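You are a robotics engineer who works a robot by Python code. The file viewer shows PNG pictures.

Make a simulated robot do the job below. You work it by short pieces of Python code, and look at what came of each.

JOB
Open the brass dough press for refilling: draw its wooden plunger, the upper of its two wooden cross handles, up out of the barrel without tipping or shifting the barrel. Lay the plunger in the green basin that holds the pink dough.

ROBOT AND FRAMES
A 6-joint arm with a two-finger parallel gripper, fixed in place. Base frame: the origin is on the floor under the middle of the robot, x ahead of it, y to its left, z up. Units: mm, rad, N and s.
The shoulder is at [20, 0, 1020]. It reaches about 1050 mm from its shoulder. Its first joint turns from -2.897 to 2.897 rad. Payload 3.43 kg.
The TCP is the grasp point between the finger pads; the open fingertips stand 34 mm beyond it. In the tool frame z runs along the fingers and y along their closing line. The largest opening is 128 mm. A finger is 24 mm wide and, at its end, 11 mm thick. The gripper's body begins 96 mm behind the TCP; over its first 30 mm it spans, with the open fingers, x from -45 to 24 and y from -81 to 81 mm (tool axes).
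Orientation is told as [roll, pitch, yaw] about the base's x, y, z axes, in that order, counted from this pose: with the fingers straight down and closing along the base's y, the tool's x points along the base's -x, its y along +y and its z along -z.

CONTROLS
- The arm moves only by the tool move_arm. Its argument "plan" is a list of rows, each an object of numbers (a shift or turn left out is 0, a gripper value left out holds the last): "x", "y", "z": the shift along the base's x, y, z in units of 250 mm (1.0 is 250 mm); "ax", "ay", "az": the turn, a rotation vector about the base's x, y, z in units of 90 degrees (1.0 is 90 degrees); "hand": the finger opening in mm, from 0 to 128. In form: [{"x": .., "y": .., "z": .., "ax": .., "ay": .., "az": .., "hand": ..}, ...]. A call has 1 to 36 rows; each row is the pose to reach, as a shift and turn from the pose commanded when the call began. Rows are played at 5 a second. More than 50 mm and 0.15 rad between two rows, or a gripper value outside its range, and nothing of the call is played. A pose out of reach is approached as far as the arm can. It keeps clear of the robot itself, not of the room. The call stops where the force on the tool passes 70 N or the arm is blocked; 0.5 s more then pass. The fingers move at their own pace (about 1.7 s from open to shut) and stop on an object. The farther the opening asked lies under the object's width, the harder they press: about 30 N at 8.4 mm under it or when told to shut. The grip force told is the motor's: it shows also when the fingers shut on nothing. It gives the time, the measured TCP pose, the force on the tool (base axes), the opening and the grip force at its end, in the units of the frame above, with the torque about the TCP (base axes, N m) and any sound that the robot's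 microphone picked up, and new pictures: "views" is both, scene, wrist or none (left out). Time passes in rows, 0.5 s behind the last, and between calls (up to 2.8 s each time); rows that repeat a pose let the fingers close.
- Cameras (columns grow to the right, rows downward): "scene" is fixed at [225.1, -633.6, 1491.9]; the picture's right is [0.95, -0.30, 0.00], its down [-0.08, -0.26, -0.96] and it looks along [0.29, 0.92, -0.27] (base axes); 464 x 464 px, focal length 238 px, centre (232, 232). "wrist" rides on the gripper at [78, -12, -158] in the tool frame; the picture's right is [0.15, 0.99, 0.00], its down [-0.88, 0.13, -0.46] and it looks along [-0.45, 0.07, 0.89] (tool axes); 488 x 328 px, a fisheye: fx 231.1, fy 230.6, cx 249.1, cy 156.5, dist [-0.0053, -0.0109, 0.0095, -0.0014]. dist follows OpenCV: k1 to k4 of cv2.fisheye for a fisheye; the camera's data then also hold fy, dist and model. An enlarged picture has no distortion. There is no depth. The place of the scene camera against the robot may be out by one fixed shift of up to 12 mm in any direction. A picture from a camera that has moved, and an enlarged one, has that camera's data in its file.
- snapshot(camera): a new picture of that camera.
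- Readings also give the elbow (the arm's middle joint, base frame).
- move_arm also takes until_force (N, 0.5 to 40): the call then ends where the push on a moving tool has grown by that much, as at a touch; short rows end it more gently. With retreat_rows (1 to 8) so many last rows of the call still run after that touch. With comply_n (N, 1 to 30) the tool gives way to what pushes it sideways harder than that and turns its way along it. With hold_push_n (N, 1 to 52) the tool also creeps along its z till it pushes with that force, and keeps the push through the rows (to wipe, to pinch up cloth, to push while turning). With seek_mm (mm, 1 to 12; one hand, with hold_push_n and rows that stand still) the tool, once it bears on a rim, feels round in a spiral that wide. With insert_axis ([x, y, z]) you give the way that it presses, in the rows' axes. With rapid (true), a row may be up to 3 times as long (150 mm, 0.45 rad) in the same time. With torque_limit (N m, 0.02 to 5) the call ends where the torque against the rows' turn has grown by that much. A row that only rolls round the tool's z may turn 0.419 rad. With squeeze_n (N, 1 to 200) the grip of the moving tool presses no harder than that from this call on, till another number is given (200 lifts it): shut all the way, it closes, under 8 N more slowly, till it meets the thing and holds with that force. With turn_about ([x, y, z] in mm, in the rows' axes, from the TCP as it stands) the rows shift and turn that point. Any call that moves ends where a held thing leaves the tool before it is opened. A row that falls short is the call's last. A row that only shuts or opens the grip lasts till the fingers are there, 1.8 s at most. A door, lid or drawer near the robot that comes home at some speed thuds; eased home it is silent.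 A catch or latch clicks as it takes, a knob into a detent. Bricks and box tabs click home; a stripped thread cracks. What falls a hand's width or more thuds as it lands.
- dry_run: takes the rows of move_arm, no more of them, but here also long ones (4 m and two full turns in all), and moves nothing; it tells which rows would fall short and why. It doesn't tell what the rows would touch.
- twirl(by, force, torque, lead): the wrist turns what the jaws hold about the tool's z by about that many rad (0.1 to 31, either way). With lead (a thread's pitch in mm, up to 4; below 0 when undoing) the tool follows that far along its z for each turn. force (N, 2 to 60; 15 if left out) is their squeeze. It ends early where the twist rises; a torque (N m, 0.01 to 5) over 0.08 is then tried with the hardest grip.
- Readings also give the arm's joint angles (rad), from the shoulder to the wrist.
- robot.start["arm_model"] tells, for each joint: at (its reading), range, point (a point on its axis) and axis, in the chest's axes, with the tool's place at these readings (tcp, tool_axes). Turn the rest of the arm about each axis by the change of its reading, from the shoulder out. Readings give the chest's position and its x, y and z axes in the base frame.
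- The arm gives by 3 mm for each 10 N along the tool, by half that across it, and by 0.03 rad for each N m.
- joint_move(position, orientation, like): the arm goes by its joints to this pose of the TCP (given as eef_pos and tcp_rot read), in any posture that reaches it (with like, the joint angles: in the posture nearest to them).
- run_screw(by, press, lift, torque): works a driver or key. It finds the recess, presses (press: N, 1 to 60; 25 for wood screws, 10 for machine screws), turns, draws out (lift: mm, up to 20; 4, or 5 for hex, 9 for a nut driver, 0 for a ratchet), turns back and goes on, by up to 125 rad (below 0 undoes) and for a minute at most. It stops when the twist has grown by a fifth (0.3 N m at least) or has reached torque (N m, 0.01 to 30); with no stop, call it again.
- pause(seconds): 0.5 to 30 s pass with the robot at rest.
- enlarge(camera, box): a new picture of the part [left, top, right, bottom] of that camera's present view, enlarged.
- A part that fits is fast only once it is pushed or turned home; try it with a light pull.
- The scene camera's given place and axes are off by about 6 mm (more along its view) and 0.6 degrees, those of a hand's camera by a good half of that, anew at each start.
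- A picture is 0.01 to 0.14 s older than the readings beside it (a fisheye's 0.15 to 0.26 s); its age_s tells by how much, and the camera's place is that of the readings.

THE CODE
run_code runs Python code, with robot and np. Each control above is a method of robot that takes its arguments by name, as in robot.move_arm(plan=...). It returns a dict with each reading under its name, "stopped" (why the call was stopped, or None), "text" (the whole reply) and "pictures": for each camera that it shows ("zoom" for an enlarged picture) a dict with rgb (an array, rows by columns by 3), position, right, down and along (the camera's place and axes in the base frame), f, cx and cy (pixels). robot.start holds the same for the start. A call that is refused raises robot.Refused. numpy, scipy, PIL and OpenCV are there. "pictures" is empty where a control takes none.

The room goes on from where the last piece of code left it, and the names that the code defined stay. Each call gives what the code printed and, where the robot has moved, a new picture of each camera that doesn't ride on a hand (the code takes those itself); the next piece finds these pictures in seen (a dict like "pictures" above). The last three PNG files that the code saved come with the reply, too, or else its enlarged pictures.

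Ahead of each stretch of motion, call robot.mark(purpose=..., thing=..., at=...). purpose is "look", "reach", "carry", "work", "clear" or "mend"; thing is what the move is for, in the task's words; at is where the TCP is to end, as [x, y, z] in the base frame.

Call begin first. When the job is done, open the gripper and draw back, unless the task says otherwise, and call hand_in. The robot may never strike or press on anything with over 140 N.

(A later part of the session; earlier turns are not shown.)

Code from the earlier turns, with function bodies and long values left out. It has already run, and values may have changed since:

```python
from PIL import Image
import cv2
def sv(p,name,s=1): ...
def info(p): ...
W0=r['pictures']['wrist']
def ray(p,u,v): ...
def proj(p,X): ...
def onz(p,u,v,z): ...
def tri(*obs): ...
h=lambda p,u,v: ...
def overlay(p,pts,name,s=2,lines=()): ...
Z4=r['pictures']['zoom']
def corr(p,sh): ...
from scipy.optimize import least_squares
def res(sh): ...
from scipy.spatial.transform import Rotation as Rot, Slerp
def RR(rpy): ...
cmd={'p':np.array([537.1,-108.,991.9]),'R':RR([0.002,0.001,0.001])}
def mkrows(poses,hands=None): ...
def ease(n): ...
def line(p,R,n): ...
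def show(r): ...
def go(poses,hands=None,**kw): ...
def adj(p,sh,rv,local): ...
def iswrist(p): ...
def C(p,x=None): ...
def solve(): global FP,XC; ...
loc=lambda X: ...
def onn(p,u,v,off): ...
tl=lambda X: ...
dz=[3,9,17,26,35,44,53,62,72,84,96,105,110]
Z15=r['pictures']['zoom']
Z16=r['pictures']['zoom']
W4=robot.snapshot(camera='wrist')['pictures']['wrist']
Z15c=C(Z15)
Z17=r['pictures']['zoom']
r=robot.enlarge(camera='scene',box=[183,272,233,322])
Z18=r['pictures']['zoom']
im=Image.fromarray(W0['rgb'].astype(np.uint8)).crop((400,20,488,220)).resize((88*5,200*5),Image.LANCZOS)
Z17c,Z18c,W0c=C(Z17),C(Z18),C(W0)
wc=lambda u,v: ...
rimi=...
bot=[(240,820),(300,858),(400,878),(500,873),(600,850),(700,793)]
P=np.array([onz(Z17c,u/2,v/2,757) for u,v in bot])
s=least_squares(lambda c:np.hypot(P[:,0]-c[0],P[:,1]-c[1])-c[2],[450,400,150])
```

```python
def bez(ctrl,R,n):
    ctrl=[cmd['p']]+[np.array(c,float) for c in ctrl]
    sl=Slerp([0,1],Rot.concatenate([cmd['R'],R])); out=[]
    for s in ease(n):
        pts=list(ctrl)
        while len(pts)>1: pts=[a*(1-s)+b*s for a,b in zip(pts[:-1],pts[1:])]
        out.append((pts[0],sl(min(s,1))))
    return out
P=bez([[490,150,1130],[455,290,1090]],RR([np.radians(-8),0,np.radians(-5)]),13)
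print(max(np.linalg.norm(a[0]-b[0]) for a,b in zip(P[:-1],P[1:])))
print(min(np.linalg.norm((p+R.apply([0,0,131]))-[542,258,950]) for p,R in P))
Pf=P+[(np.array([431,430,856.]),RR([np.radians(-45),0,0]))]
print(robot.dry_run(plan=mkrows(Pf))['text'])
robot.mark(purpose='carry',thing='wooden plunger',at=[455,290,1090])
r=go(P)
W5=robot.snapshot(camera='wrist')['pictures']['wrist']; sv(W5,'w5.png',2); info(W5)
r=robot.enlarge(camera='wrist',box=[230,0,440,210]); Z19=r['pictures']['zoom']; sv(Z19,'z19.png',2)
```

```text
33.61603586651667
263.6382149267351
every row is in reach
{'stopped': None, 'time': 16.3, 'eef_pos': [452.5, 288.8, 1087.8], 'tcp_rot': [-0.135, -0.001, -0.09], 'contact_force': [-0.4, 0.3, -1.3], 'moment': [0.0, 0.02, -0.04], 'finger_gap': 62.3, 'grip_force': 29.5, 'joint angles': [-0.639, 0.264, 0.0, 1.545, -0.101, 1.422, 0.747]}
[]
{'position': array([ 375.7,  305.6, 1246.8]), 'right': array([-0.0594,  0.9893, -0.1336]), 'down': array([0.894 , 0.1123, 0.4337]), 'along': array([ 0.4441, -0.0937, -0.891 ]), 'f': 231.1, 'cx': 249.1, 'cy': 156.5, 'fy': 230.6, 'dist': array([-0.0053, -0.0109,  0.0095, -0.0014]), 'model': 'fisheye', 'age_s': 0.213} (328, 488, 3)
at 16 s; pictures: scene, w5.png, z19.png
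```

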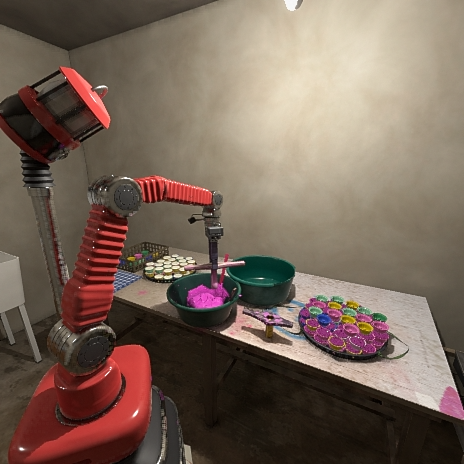

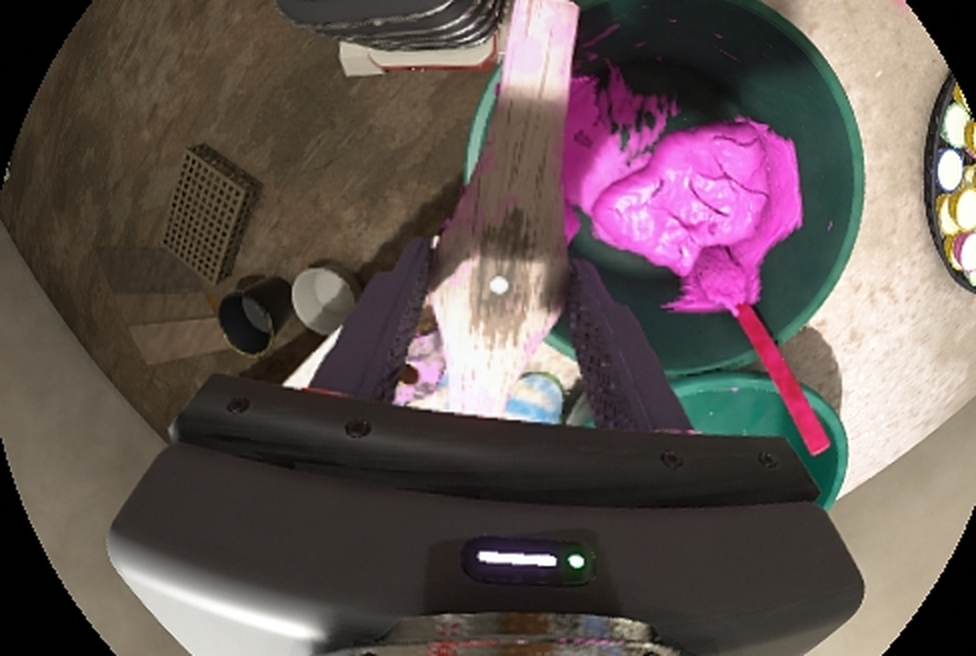

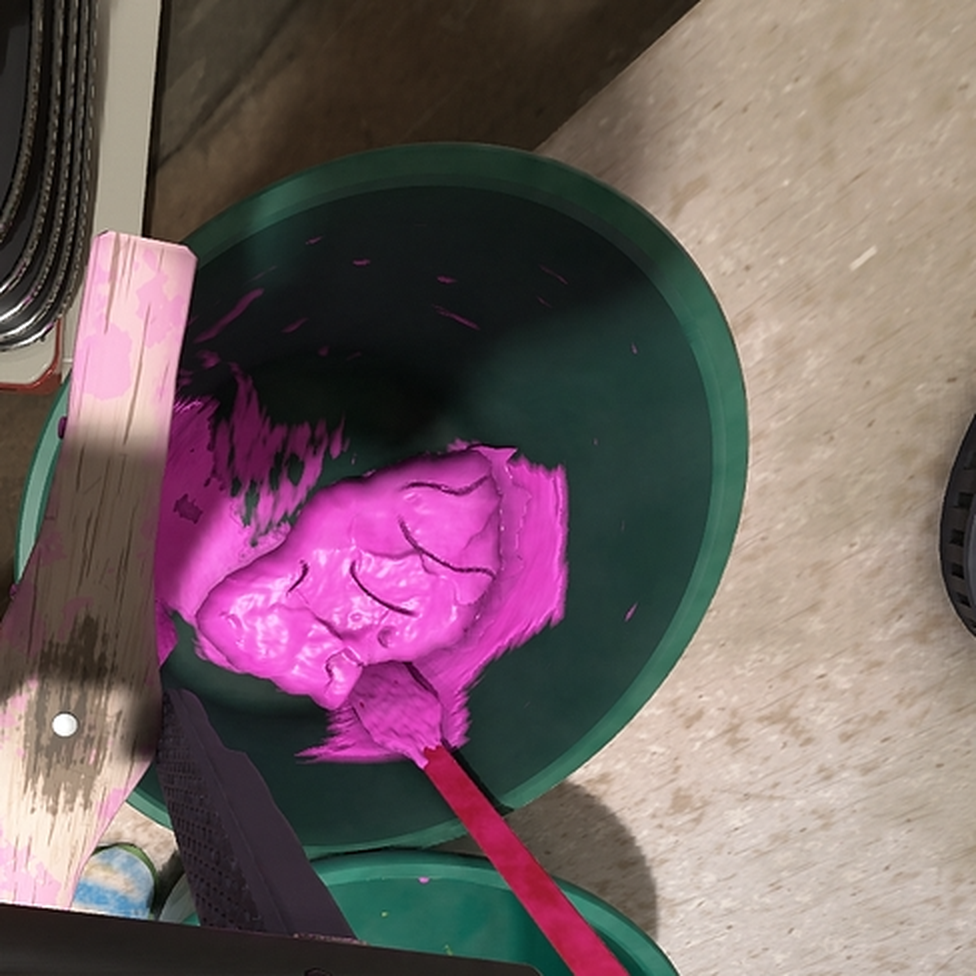

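```python
Z19c=C(Z19)
for n,a,b in [('crackA0',(352,562),(385,566)),('crackA1',(411,613),(450,450)),('crackB0',(400,523),(270,550)),('crackB1',(492,573),(322,400)),('crackC0',(408,486),(203,585)),('crackC1',(491,476),(150,493)),('crackD0',(303,563),(412,637)),('crackD1',(289,595),(490,630)),('dimple',(384,637),(520,465)),('spat neck',(430,755),(700,228)),('smear',(631,612),(305,115))]:
    print(n,tri(h(Z19c,*a),h(Z18c,*b)))
print('spat top',tri(h(C(W5),819,449),h(Z17c,719,68)))
rimo=[(200,245),(300,172),(450,142),(600,180),(700,275),(748,440),(715,610),(640,720),(520,805),(330,850),(140,815),(17,560),(40,450)]
for zr in (880,888,896):
    P=np.array([onz(Z19c,u/2,v/2,zr) for u,v in rimo])
    s=least_squares(lambda c:np.hypot(P[:,0]-c[0],P[:,1]-c[1])-c[2],[450,400,150]); print('outer',zr,s.x.round(1),s.fun.round())
def ortho(p,z,x0=230,x1=630,y0=210,y1=610,s=2.2):
    xs=np.arange(x0,x1,1/s); ys=np.arange(y1,y0,-1/s)
    X,Y=np.meshgrid(xs,ys); Pw=np.stack([X,Y,np.full_like(X,z)],-1)-p['position']
    c=Pw@np.array([p['right'],p['down'],p['along']]).T
    u=p['cx']+p['f']*c[...,0]/c[...,2]-0.5; v=p['cy']+p['f']*c[...,1]/c[...,2]-0.5
    im=cv2.remap(p['rgb'].astype(np.uint8),u.astype(np.float32),v.astype(np.float32),cv2.INTER_CUBIC)
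    im=(255*(im/255.)**0.6).astype(np.uint8)
    for g in range(250,630,50):
        cv2.line(im,(int((g-x0)*s),0),(int((g-x0)*s),im.shape[0]),(200,200,90),1); cv2.putText(im,str(g),(int((g-x0)*s)+2,12),0,0.45,(255,255,0))
    for g in range(250,610,50):
        cv2.line(im,(0,int((y1-g)*s)),(im.shape[1],int((y1-g)*s)),(200,200,90),1); cv2.putText(im,str(g),(2,int((y1-g)*s)-2),0,0.45,(255,255,0))
    return im
Image.fromarray(ortho(Z19c,770)).save('o.png')
r=robot.enlarge(camera='wrist',box=[280,30,410,160]); Z20=r['pictures']['zoom']; sv(Z20,'z20.png',2)
```

```text
crackA0 (array([429.2, 441. , 792.5]), [2.9, 2.9])
crackA1 (array([457.7, 485.5, 798. ]), [2.9, 2.9])
crackB0 (array([402.2, 465.8, 788.3]), [1.9, 1.9])
crackB1 (array([428.1, 527.6, 796.4]), [3.0, 3.0])
crackC0 (array([381.7, 466.6, 780.7]), [3.3, 3.3])
crackC1 (array([373.2, 512.2, 785.1]), [4.1, 4.1])
crackD0 (array([431.7, 411.1, 788.3]), [1.6, 1.6])
crackD1 (array([453. , 406.4, 789.1]), [1.0, 1.0])
dimple (array([475.7, 473.5, 796.5]), [2.8, 2.8])
spat neck (array([539.3, 506.1, 844.6]), [2.7, 2.7])
smear (array([433.7, 569.1, 868.5]), [2.7, 2.7])
spat top (array([590.3, 550. , 998.2]), [3.0, 3.0])
outer 880 [427.4 415.8 181.2] [-5.  1.  1. -0. -1. -1.  3.  4. -1. -9.  5.  2.  0.]
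outer 888 [426.3 413.4 177.3] [-4.  1.  1. -0. -1. -1.  3.  4. -1. -8.  5.  2.  0.]
outer 896 [425.1 411.  173.4] [-4.  1.  1. -0. -1. -1.  3.  4. -1. -8.  5.  2.  0.]
at 16 s; pictures: o.png, z20.png
```

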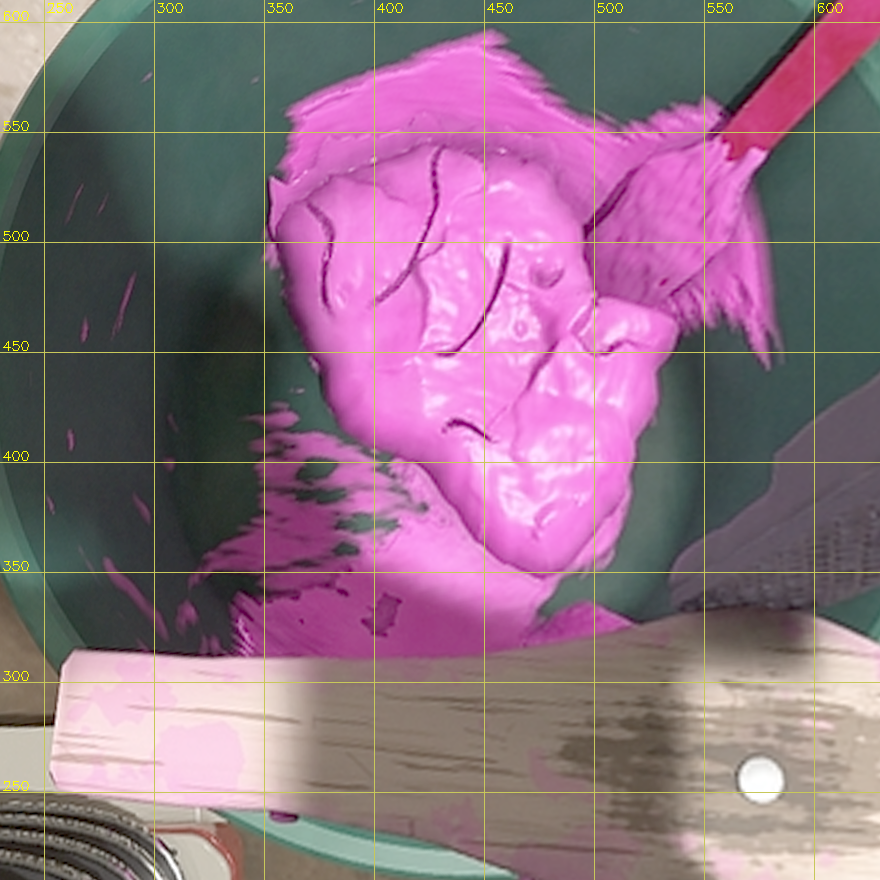

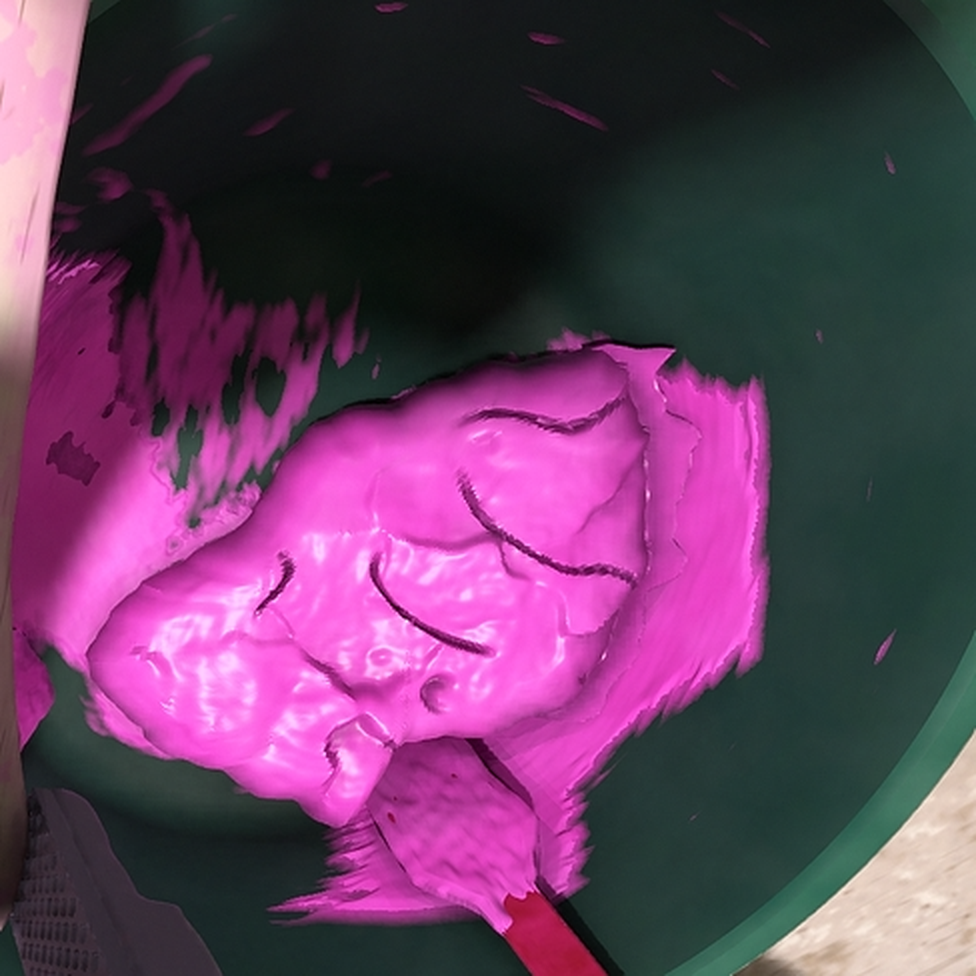

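```python
Z4c=C(Z4); T0=np.array([537.1,-108,992.7])
for uv,dz in [((465,290),96),((668,248),96)]: print(uv,(onz(Z4c,uv[0]/2,uv[1]/2,T0[2]+dz)-T0).round())
def onx(p,u,v,x):
    o,d=ray(p,u/2,v/2); return o+d*(x-o[0])/d[0]
for uv,x in [((465,290),-20),((472,197),-20),((487,190),-20),((490,100),-20),((548,392),-12),((528,700),-12)]: print(uv,(onx(Z4c,*uv,T0[0]+x)-T0).round())
BC=np.array([428.,412.])
th=np.radians(45); yw=np.radians(-7)
Rf=RR([-th,0,yw]); e=np.array([np.cos(yw),np.sin(yw),0]); l=np.array([-np.sin(yw),np.cos(yw),0])
Q=np.array([*BC,753])-5*e-76*l
Tf=Q+l*(-15*np.cos(th)+131*np.sin(th))+np.array([0,0,15*np.sin(th)+131*np.cos(th)]); print(Q,Tf)
# points in the 'home-aligned' hand frame (x ahead, z up)
body=[np.array([x,y,z]) for x in(-24,45) for y in(-81,81) for z in np.arange(96,170,6)]
hand=[np.array([x,y,z]) for x in(-124,135) for y in(-15,15) for z in(-22,-38)]
stem=[np.array([15*np.cos(a),15*np.sin(a),-131]) for a in np.arange(0,6.28,0.5)]
def basin_clear(X):
    r=np.hypot(*(X[:2]-BC)); z=X[2]
    if z<888 and r<185: return (124+41*(z-753)/135-r)*0.95
    return np.hypot(max(abs(r-171.5)-6.5,0),max(z-888,0))
def segd(X,a,b):
    a=np.array(a,float);b=np.array(b,float);t=np.clip((X-a)@(b-a)/((b-a)@(b-a)),0,1);return np.linalg.norm(X-a-t*(b-a))
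def clear(p,R):
    out={}
    for n,pts in (('body',body),('handle',hand),('stem',stem)):
        W=[p+R.apply(q) for q in pts]
        out[n]=(round(min(map(basin_clear,W))),round(min(segd(X,[510,480,755],[590,550,998]) for X in W)),round(min(segd(X,[490,325,755],[542,258,951]) for X in W)))
    return out
print(clear(Tf,Rf))
cmd_save=dict(cmd)
pre=Tf+[0,0,22]
n=13
ctrl=[cmd['p'],np.array([430,400,1070.]),pre+[0,0,90],pre]
sl=Slerp([0,1],Rot.concatenate([cmd['R'],Rf])); P=[]
for s in ease(n):
    pts=list(ctrl)
    while len(pts)>1: pts=[a*(1-s)+b*s for a,b in zip(pts[:-1],pts[1:])]
    P.append((pts[0],sl(min(1,np.sin(min(s/0.85,1)*np.pi/2)))))
for p,R in P: print(p.round(),np.degrees(R.as_euler('xyz')).round(),clear(p,R))
print(robot.dry_run(plan=mkrows(P))['text'])
```

```text
(465, 290) [-21. -63.  96.]
(668, 248) [ 24. -64.  96.]
(465, 290) [-20. -61.  94.]
(472, 197) [-20. -62. 116.]
(487, 190) [-20. -67. 121.]
(490, 100) [-20. -66. 140.]
(548, 392) [-12. -80.  83.]
(528, 700) [-12. -82.  12.]
[413.77519914 337.17583919 753.        ] [423.77145728 418.58882847 856.23759005]
{'body': (5, 67, 178), 'handle': (13, 105, 79), 'stem': (31, 170, 63)}
[ 454.  295. 1089.] [-9.  0. -5.] {'body': (295, 253, 252), 'handle': (163, 262, 112), 'stem': (74, 258, 75)}
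[ 451.  308. 1086.] [-12.   0.  -5.] {'body': (289, 237, 251), 'handle': (158, 251, 110), 'stem': (74, 253, 80)}
[ 446.  327. 1079.] [-17.   0.  -5.] {'body': (275, 213, 249), 'handle': (150, 234, 107), 'stem': (74, 245, 85)}
[ 441.  349. 1067.] [-22.   0.  -6.] {'body': (251, 183, 247), 'handle': (137, 213, 104), 'stem': (74, 237, 91)}
[ 436.  370. 1048.] [-29.   0.  -6.] {'body': (217, 152, 244), 'handle': (120, 191, 100), 'stem': (71, 229, 96)}
[ 432.  388. 1024.] [-35.   0.  -6.] {'body': (177, 125, 238), 'handle': (98, 170, 98), 'stem': (66, 220, 97)}
[428. 402. 996.] [-40.   0.  -7.] {'body': (136, 107, 230), 'handle': (74, 152, 97), 'stem': (62, 211, 95)}
[426. 410. 966.] [-43.   0.  -7.] {'body': (99, 94, 219), 'handle': (50, 138, 96), 'stem': (57, 201, 91)}
[425. 415. 937.] [-45.   0.  -7.] {'body': (68, 85, 209), 'handle': (35, 126, 92), 'stem': (52, 190, 85)}
[424. 418. 913.] [-45.   0.  -7.] {'body': (45, 79, 199), 'handle': (29, 118, 89), 'stem': (47, 180, 78)}
[424. 418. 894.] [-45.   0.  -7.] {'body': (32, 74, 193), 'handle': (24, 113, 85), 'stem': (42, 174, 73)}
[424. 419. 882.] [-45.   0.  -7.] {'body': (23, 72, 188), 'handle': (20, 110, 83), 'stem': (39, 172, 70)}
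[424. 419. 878.] [-45.   0.  -7.] {'body': (21, 71, 187), 'handle': (19, 109, 83), 'stem': (38, 172, 69)}
every row is in reach
at 16 s; pictures: scene
```

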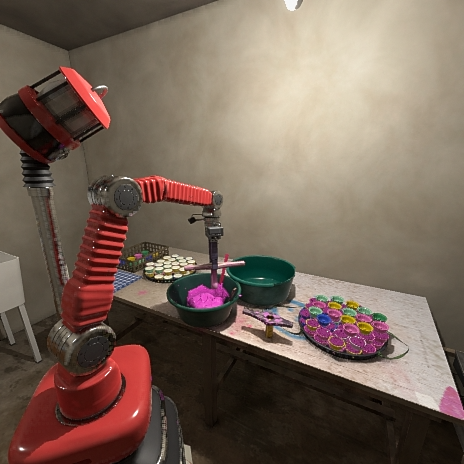

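```python
th=np.radians(46); Rf=RR([-th,0,yw])
Tf=Q+l*(-15*np.cos(th)+131*np.sin(th))+np.array([0,0,15*np.sin(th)+131*np.cos(th)]); print(Tf)
pre=Tf+[0,0,22]
ctrl=[cmd['p'],np.array([430,400,1070.]),pre+[0,0,90],pre]
sl=Slerp([0,1],Rot.concatenate([cmd['R'],Rf])); P=[]
for s in ease(14):
    pts=list(ctrl)
    while len(pts)>1: pts=[a*(1-s)+b*s for a,b in zip(pts[:-1],pts[1:])]
    P.append((pts[0],sl(min(1,np.sin(min(s/0.85,1)*np.pi/2)))))
robot.mark(purpose='carry',thing='wooden plunger',at=Tf.round(1).tolist())
r=go(P)
W6=robot.snapshot(camera='wrist')['pictures']['wrist']; sv(W6,'w6.png',2); info(W6)
r=robot.enlarge(camera='scene',box=[162,248,246,332]); Z21=r['pictures']['zoom']; sv(Z21,'z21.png',2)
```

```text
[423.98951221 420.36474333 854.79034354]
{'stopped': None, 'time': 19.4, 'eef_pos': [422.3, 419.9, 875.2], 'tcp_rot': [-0.799, 0.001, -0.123], 'contact_force': [0.4, -0.3, -1.7], 'moment': [0.06, 0.0, -0.01], 'finger_gap': 62.3, 'grip_force': 29.7, 'joint angles': [-0.953, 1.007, 0.0, 1.038, -0.358, 1.817, 1.121]}
[]
{'position': array([357.9, 534.6, 994.7]), 'right': array([-0.062 ,  0.7019, -0.7097]), 'down': array([0.9258, 0.3061, 0.2218]), 'along': array([ 0.373 , -0.6433, -0.6687]), 'f': 231.1, 'cx': 249.1, 'cy': 156.5, 'fy': 230.6, 'dist': array([-0.0053, -0.0109,  0.0095, -0.0014]), 'model': 'fisheye', 'age_s': 0.207} (328, 488, 3)
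at 19 s; pictures: scene, w6.png, z21.png
```

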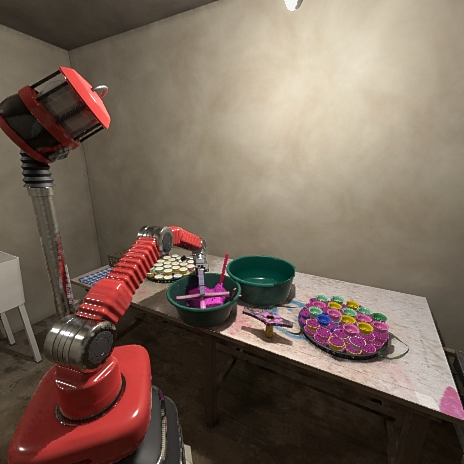

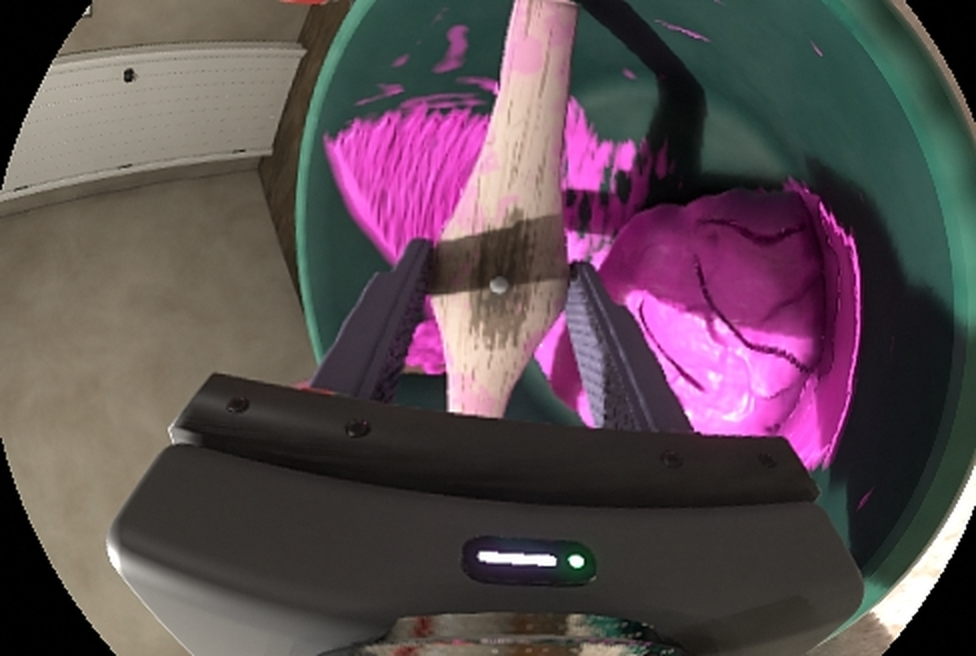

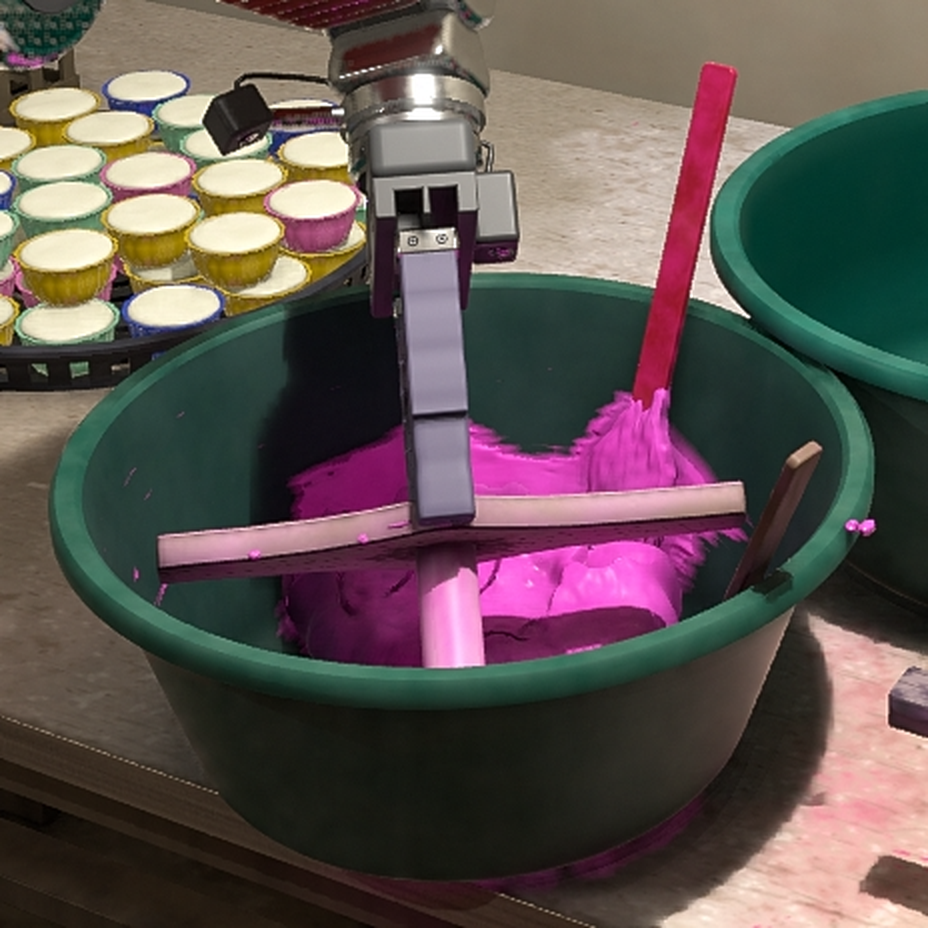

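```python
robot.mark(purpose='carry',thing='wooden plunger',at=Tf.round(1).tolist())
dz=[4,8,12,15,17,19,21,23,25,27]
P=[(cmd['p']+[0,0,-z],cmd['R']) for z in dz]
r=go(P,until_force=2.0)
W7=robot.snapshot(camera='wrist')['pictures']['wrist']; sv(W7,'w7.png',2); info(W7)
r=robot.enlarge(camera='scene',box=[162,248,246,332]); Z22=r['pictures']['zoom']; sv(Z22,'z22.png',2)
r=robot.enlarge(camera='wrist',box=[250,60,400,210]); Z23=r['pictures']['zoom']; sv(Z23,'z23.png',2)
```

```text
{'stopped': "stopped in row 10: the force on the tool changed by as much as was asked; the commanded pose now lies on the row's line, as far along as the tool got", 'time': 22.0, 'eef_pos': [422.2, 419.0, 851.4], 'tcp_rot': [-0.803, 0.001, -0.124], 'contact_force': [-0.2, -0.4, 0.1], 'moment': [-0.08, 0.03, -0.04], 'finger_gap': 62.3, 'grip_force': 29.8, 'joint angles': [-0.953, 1.038, 0.0, 1.037, -0.356, 1.791, 1.131]}
["stopped in row 10: the force on the tool changed by as much as was asked; the commanded pose now lies on the row's line, as far along as the tool got"]
{'position': array([359. , 533.5, 972.8]), 'right': array([-0.0603,  0.6999, -0.7117]), 'down': array([0.9256, 0.3061, 0.2225]), 'along': array([ 0.3736, -0.6454, -0.6662]), 'f': 231.1, 'cx': 249.1, 'cy': 156.5, 'fy': 230.6, 'dist': array([-0.0053, -0.0109,  0.0095, -0.0014]), 'model': 'fisheye', 'age_s': 0.195} (328, 488, 3)
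at 22 s; pictures: scene, w7.png, z22.png, z23.png
```

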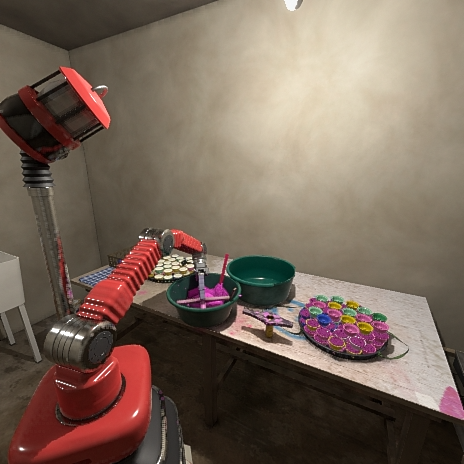

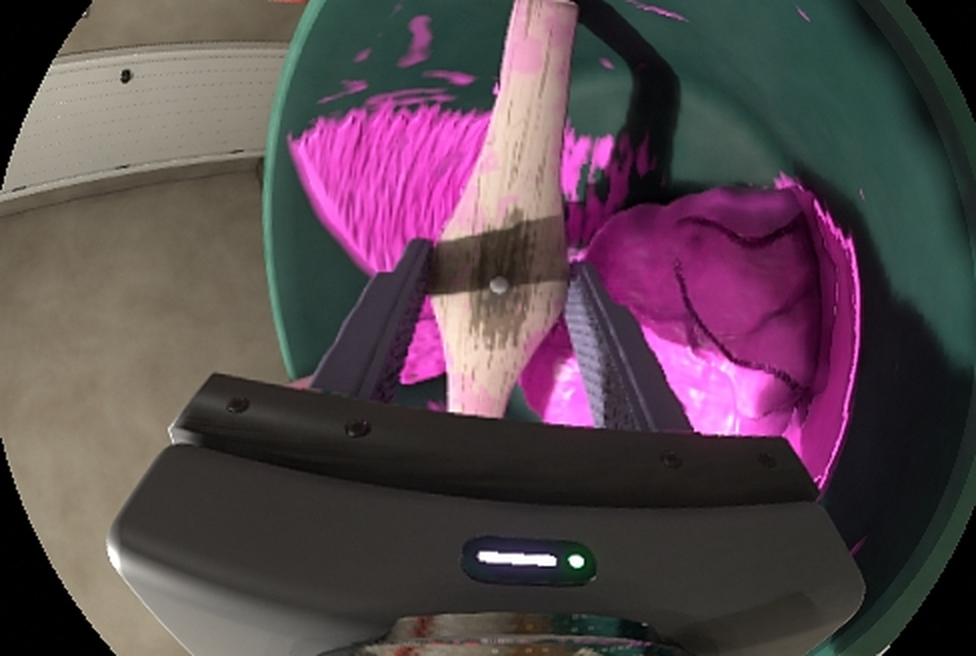

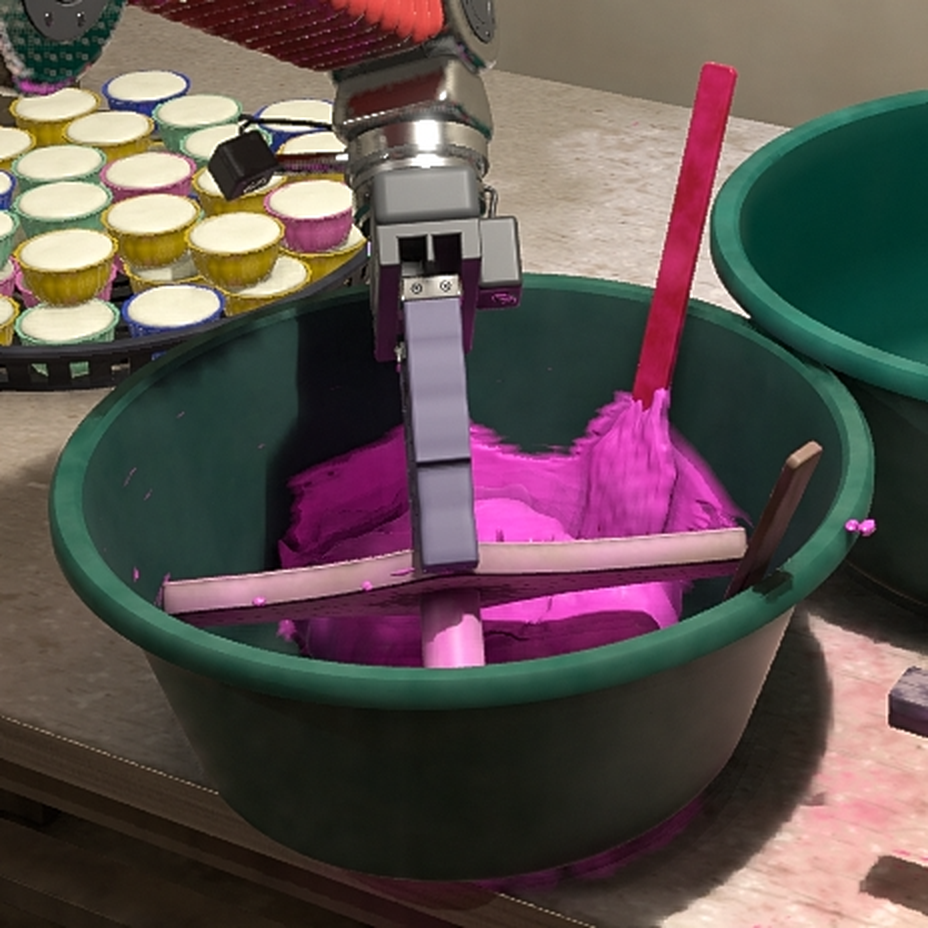

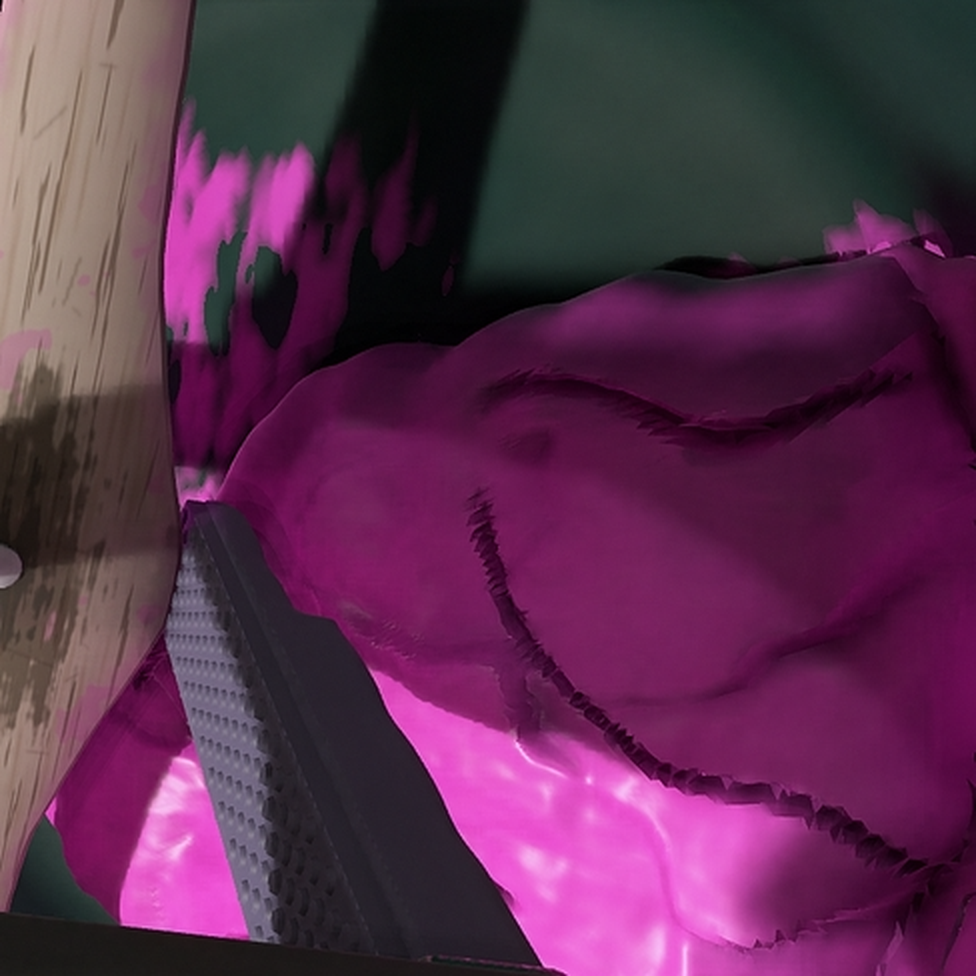

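```python
cmd['R']=Rf
axz=l*np.sin(th)+np.array([0,0,np.cos(th)])   # back along the fingers
nup=-l*np.cos(th)+np.array([0,0,np.sin(th)])  # across the fingers, upward
p0=cmd['p'].copy()
steps=[(0,0.5,78),(0,2,78),(0,3,78),(2,2.5,78),(5,1.5,78),(9,0.5,78),(13,0,78),(17,0,78),(22,0,78),(27,1,78)]
P=[(p0+axz*a+nup*b,Rf) for a,b,_ in steps]
robot.mark(purpose='clear',thing='wooden plunger',at=P[-1][0].round(1).tolist())
r=go(P,hands=[s[2] for s in steps])
W8=robot.snapshot(camera='wrist')['pictures']['wrist']; sv(W8,'w8.png',2)
r=robot.enlarge(camera='scene',box=[162,248,246,332]); Z24=r['pictures']['zoom']; sv(Z24,'z24.png',2)
```

```text
{'stopped': None, 'time': 24.9, 'eef_pos': [424.9, 439.7, 871.3], 'tcp_rot': [-0.803, 0.001, -0.124], 'contact_force': [-0.1, 0.3, 0.7], 'moment': [0.01, -0.02, 0.02], 'finger_gap': 78.2, 'grip_force': 0.2, 'joint angles': [-0.967, 1.07, 0.0, 0.923, -0.354, 1.871, 1.114]}
[]
at 25 s; pictures: scene, w8.png, z24.png
```

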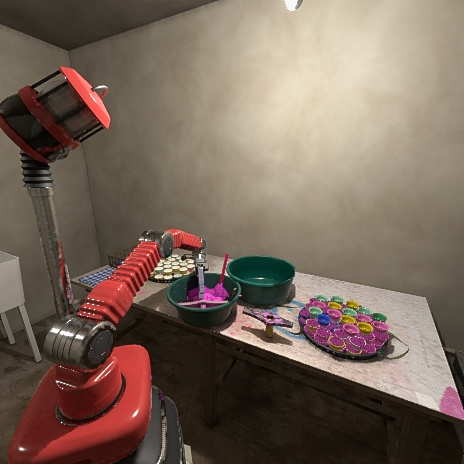

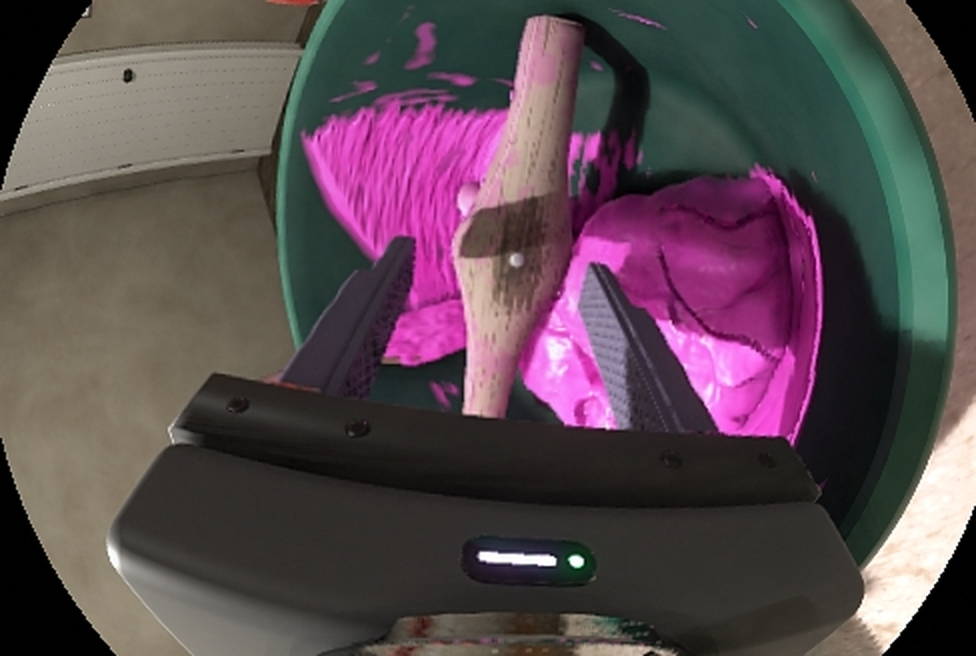

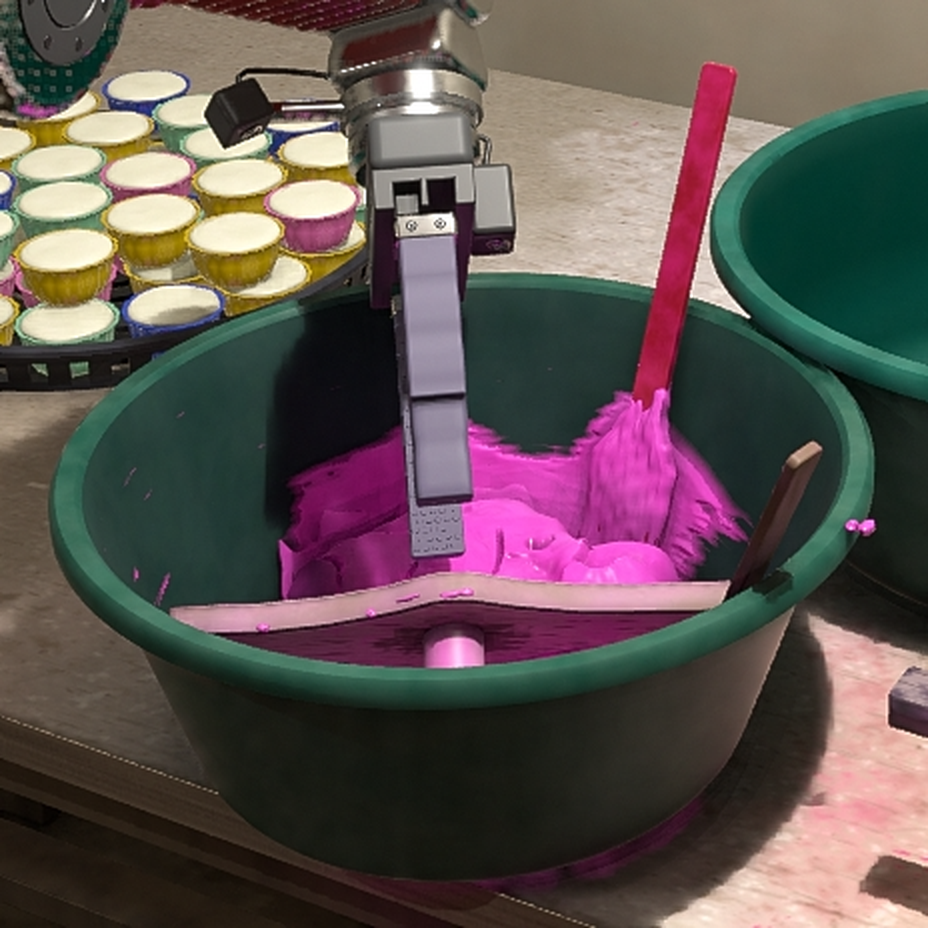

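```python
P=bez([cmd['p']+[0,15,80],[425,420,1080]],RR([np.radians(-12),0,yw]),10)
for p,R in P: print(p.round(),clear(p,R)['body'])
robot.mark(purpose='clear',thing='wooden plunger',at=[425,420,1080])
r=go(P,hands=[78,78,78,128,128,128,128,128,128,128])
W9=robot.snapshot(camera='wrist')['pictures']['wrist']; sv(W9,'w9.png',2)
r=robot.enlarge(camera='scene',box=[155,235,315,360]); Z25=r['pictures']['zoom']; sv(Z25,'z25.png',2)
r=robot.enlarge(camera='scene',box=[245,295,295,345]); Z26=r['pictures']['zoom']; sv(Z26,'z26.png',2)
```

```text
[424. 438. 875.] (5, 78, 203)
[424. 440. 887.] (16, 81, 204)
[425. 442. 906.] (42, 86, 207)
[425. 442. 932.] (78, 94, 210)
[425. 441. 963.] (121, 104, 218)
[425. 437. 997.] (165, 120, 229)
[ 425.  431. 1029.] (208, 145, 243)
[ 425.  426. 1056.] (243, 170, 257)
[ 425.  422. 1074.] (266, 189, 267)
[ 425.  420. 1080.] (274, 196, 271)
{'stopped': None, 'time': 27.4, 'eef_pos': [426.7, 419.4, 1079.9], 'tcp_rot': [-0.205, 0.003, -0.123], 'contact_force': [-0.1, 0.0, 0.8], 'moment': [0.01, -0.02, 0.02], 'finger_gap': 127.6, 'grip_force': 0.1, 'joint angles': [-0.85, 0.489, 0.0, 1.244, -0.112, 1.578, 0.981]}
[]
at 27 s; pictures: scene, w9.png, z25.png, z26.png
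```

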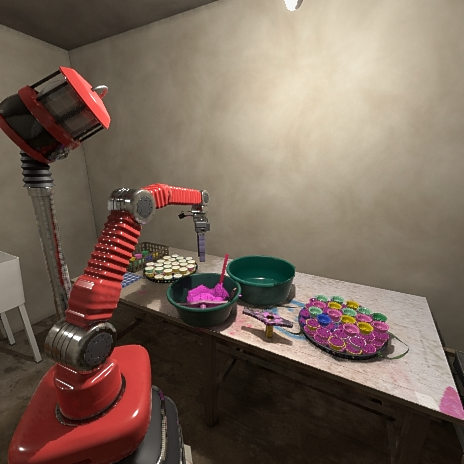

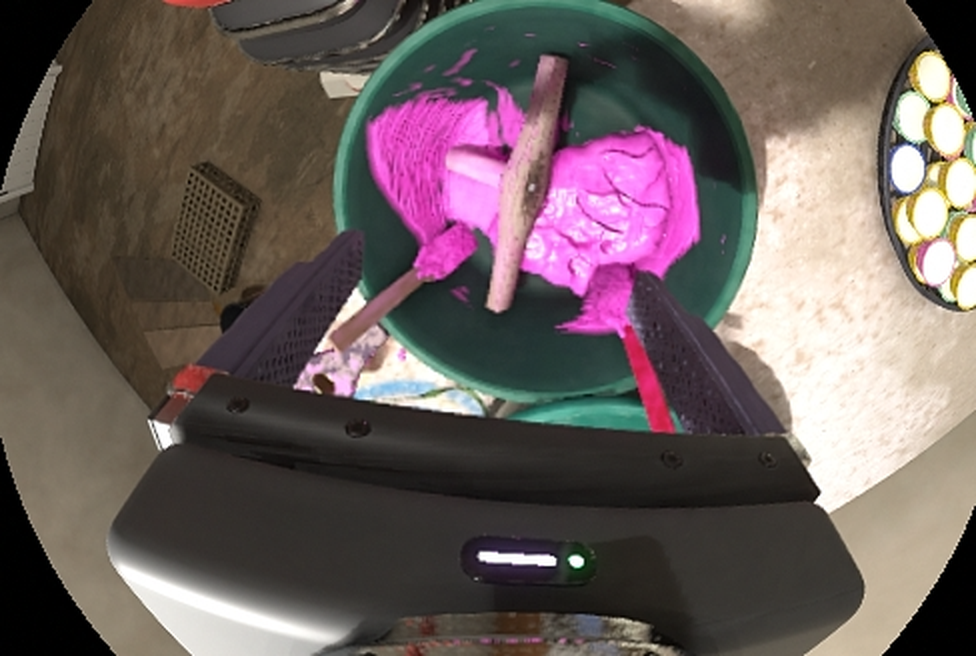

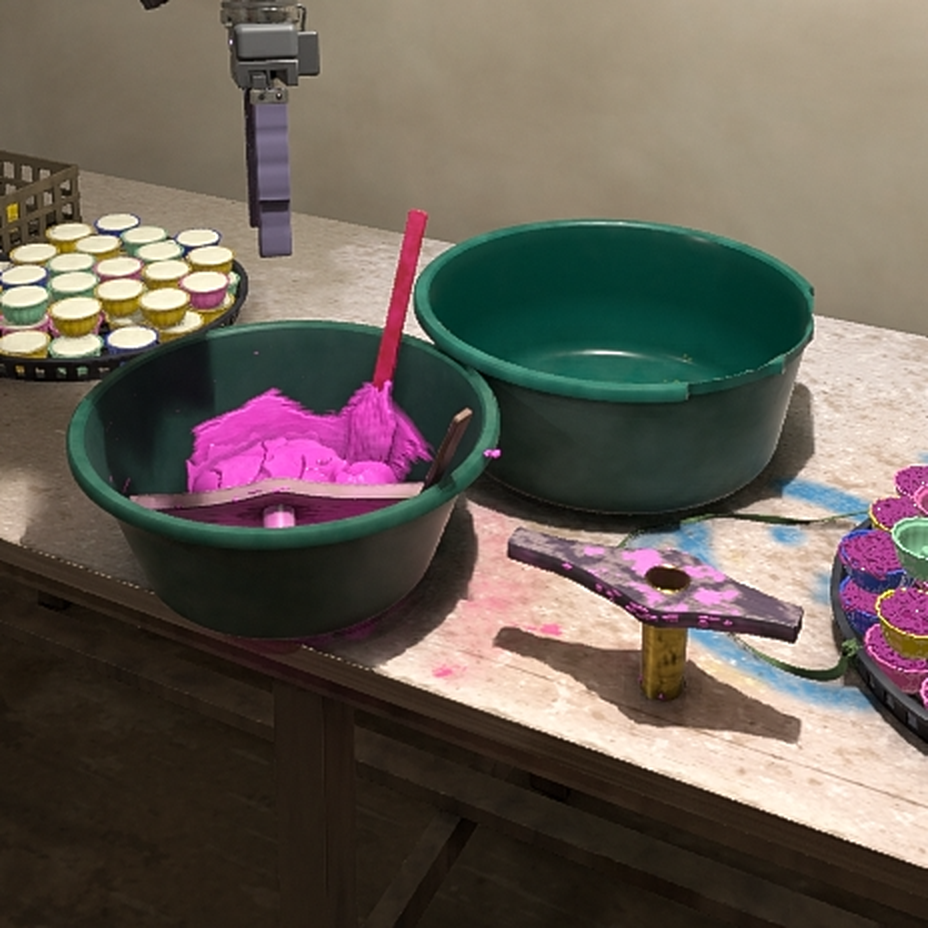

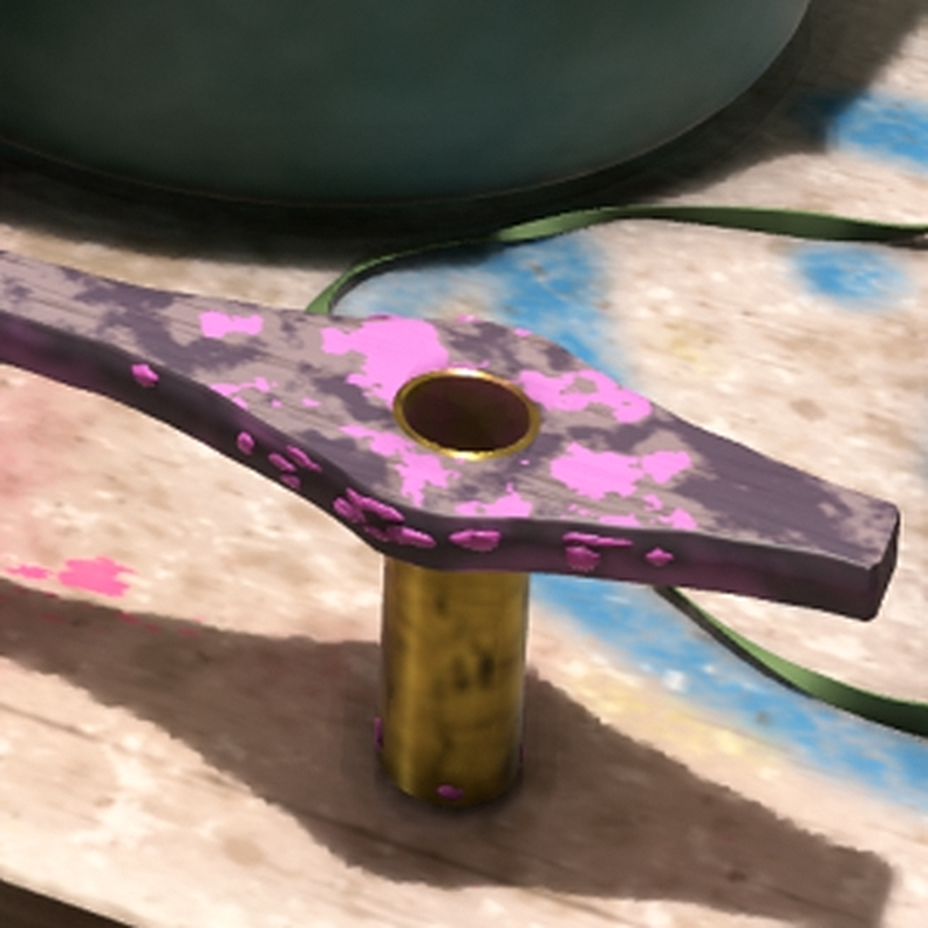

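Request:
hand_in()

```text
Handed in.
```

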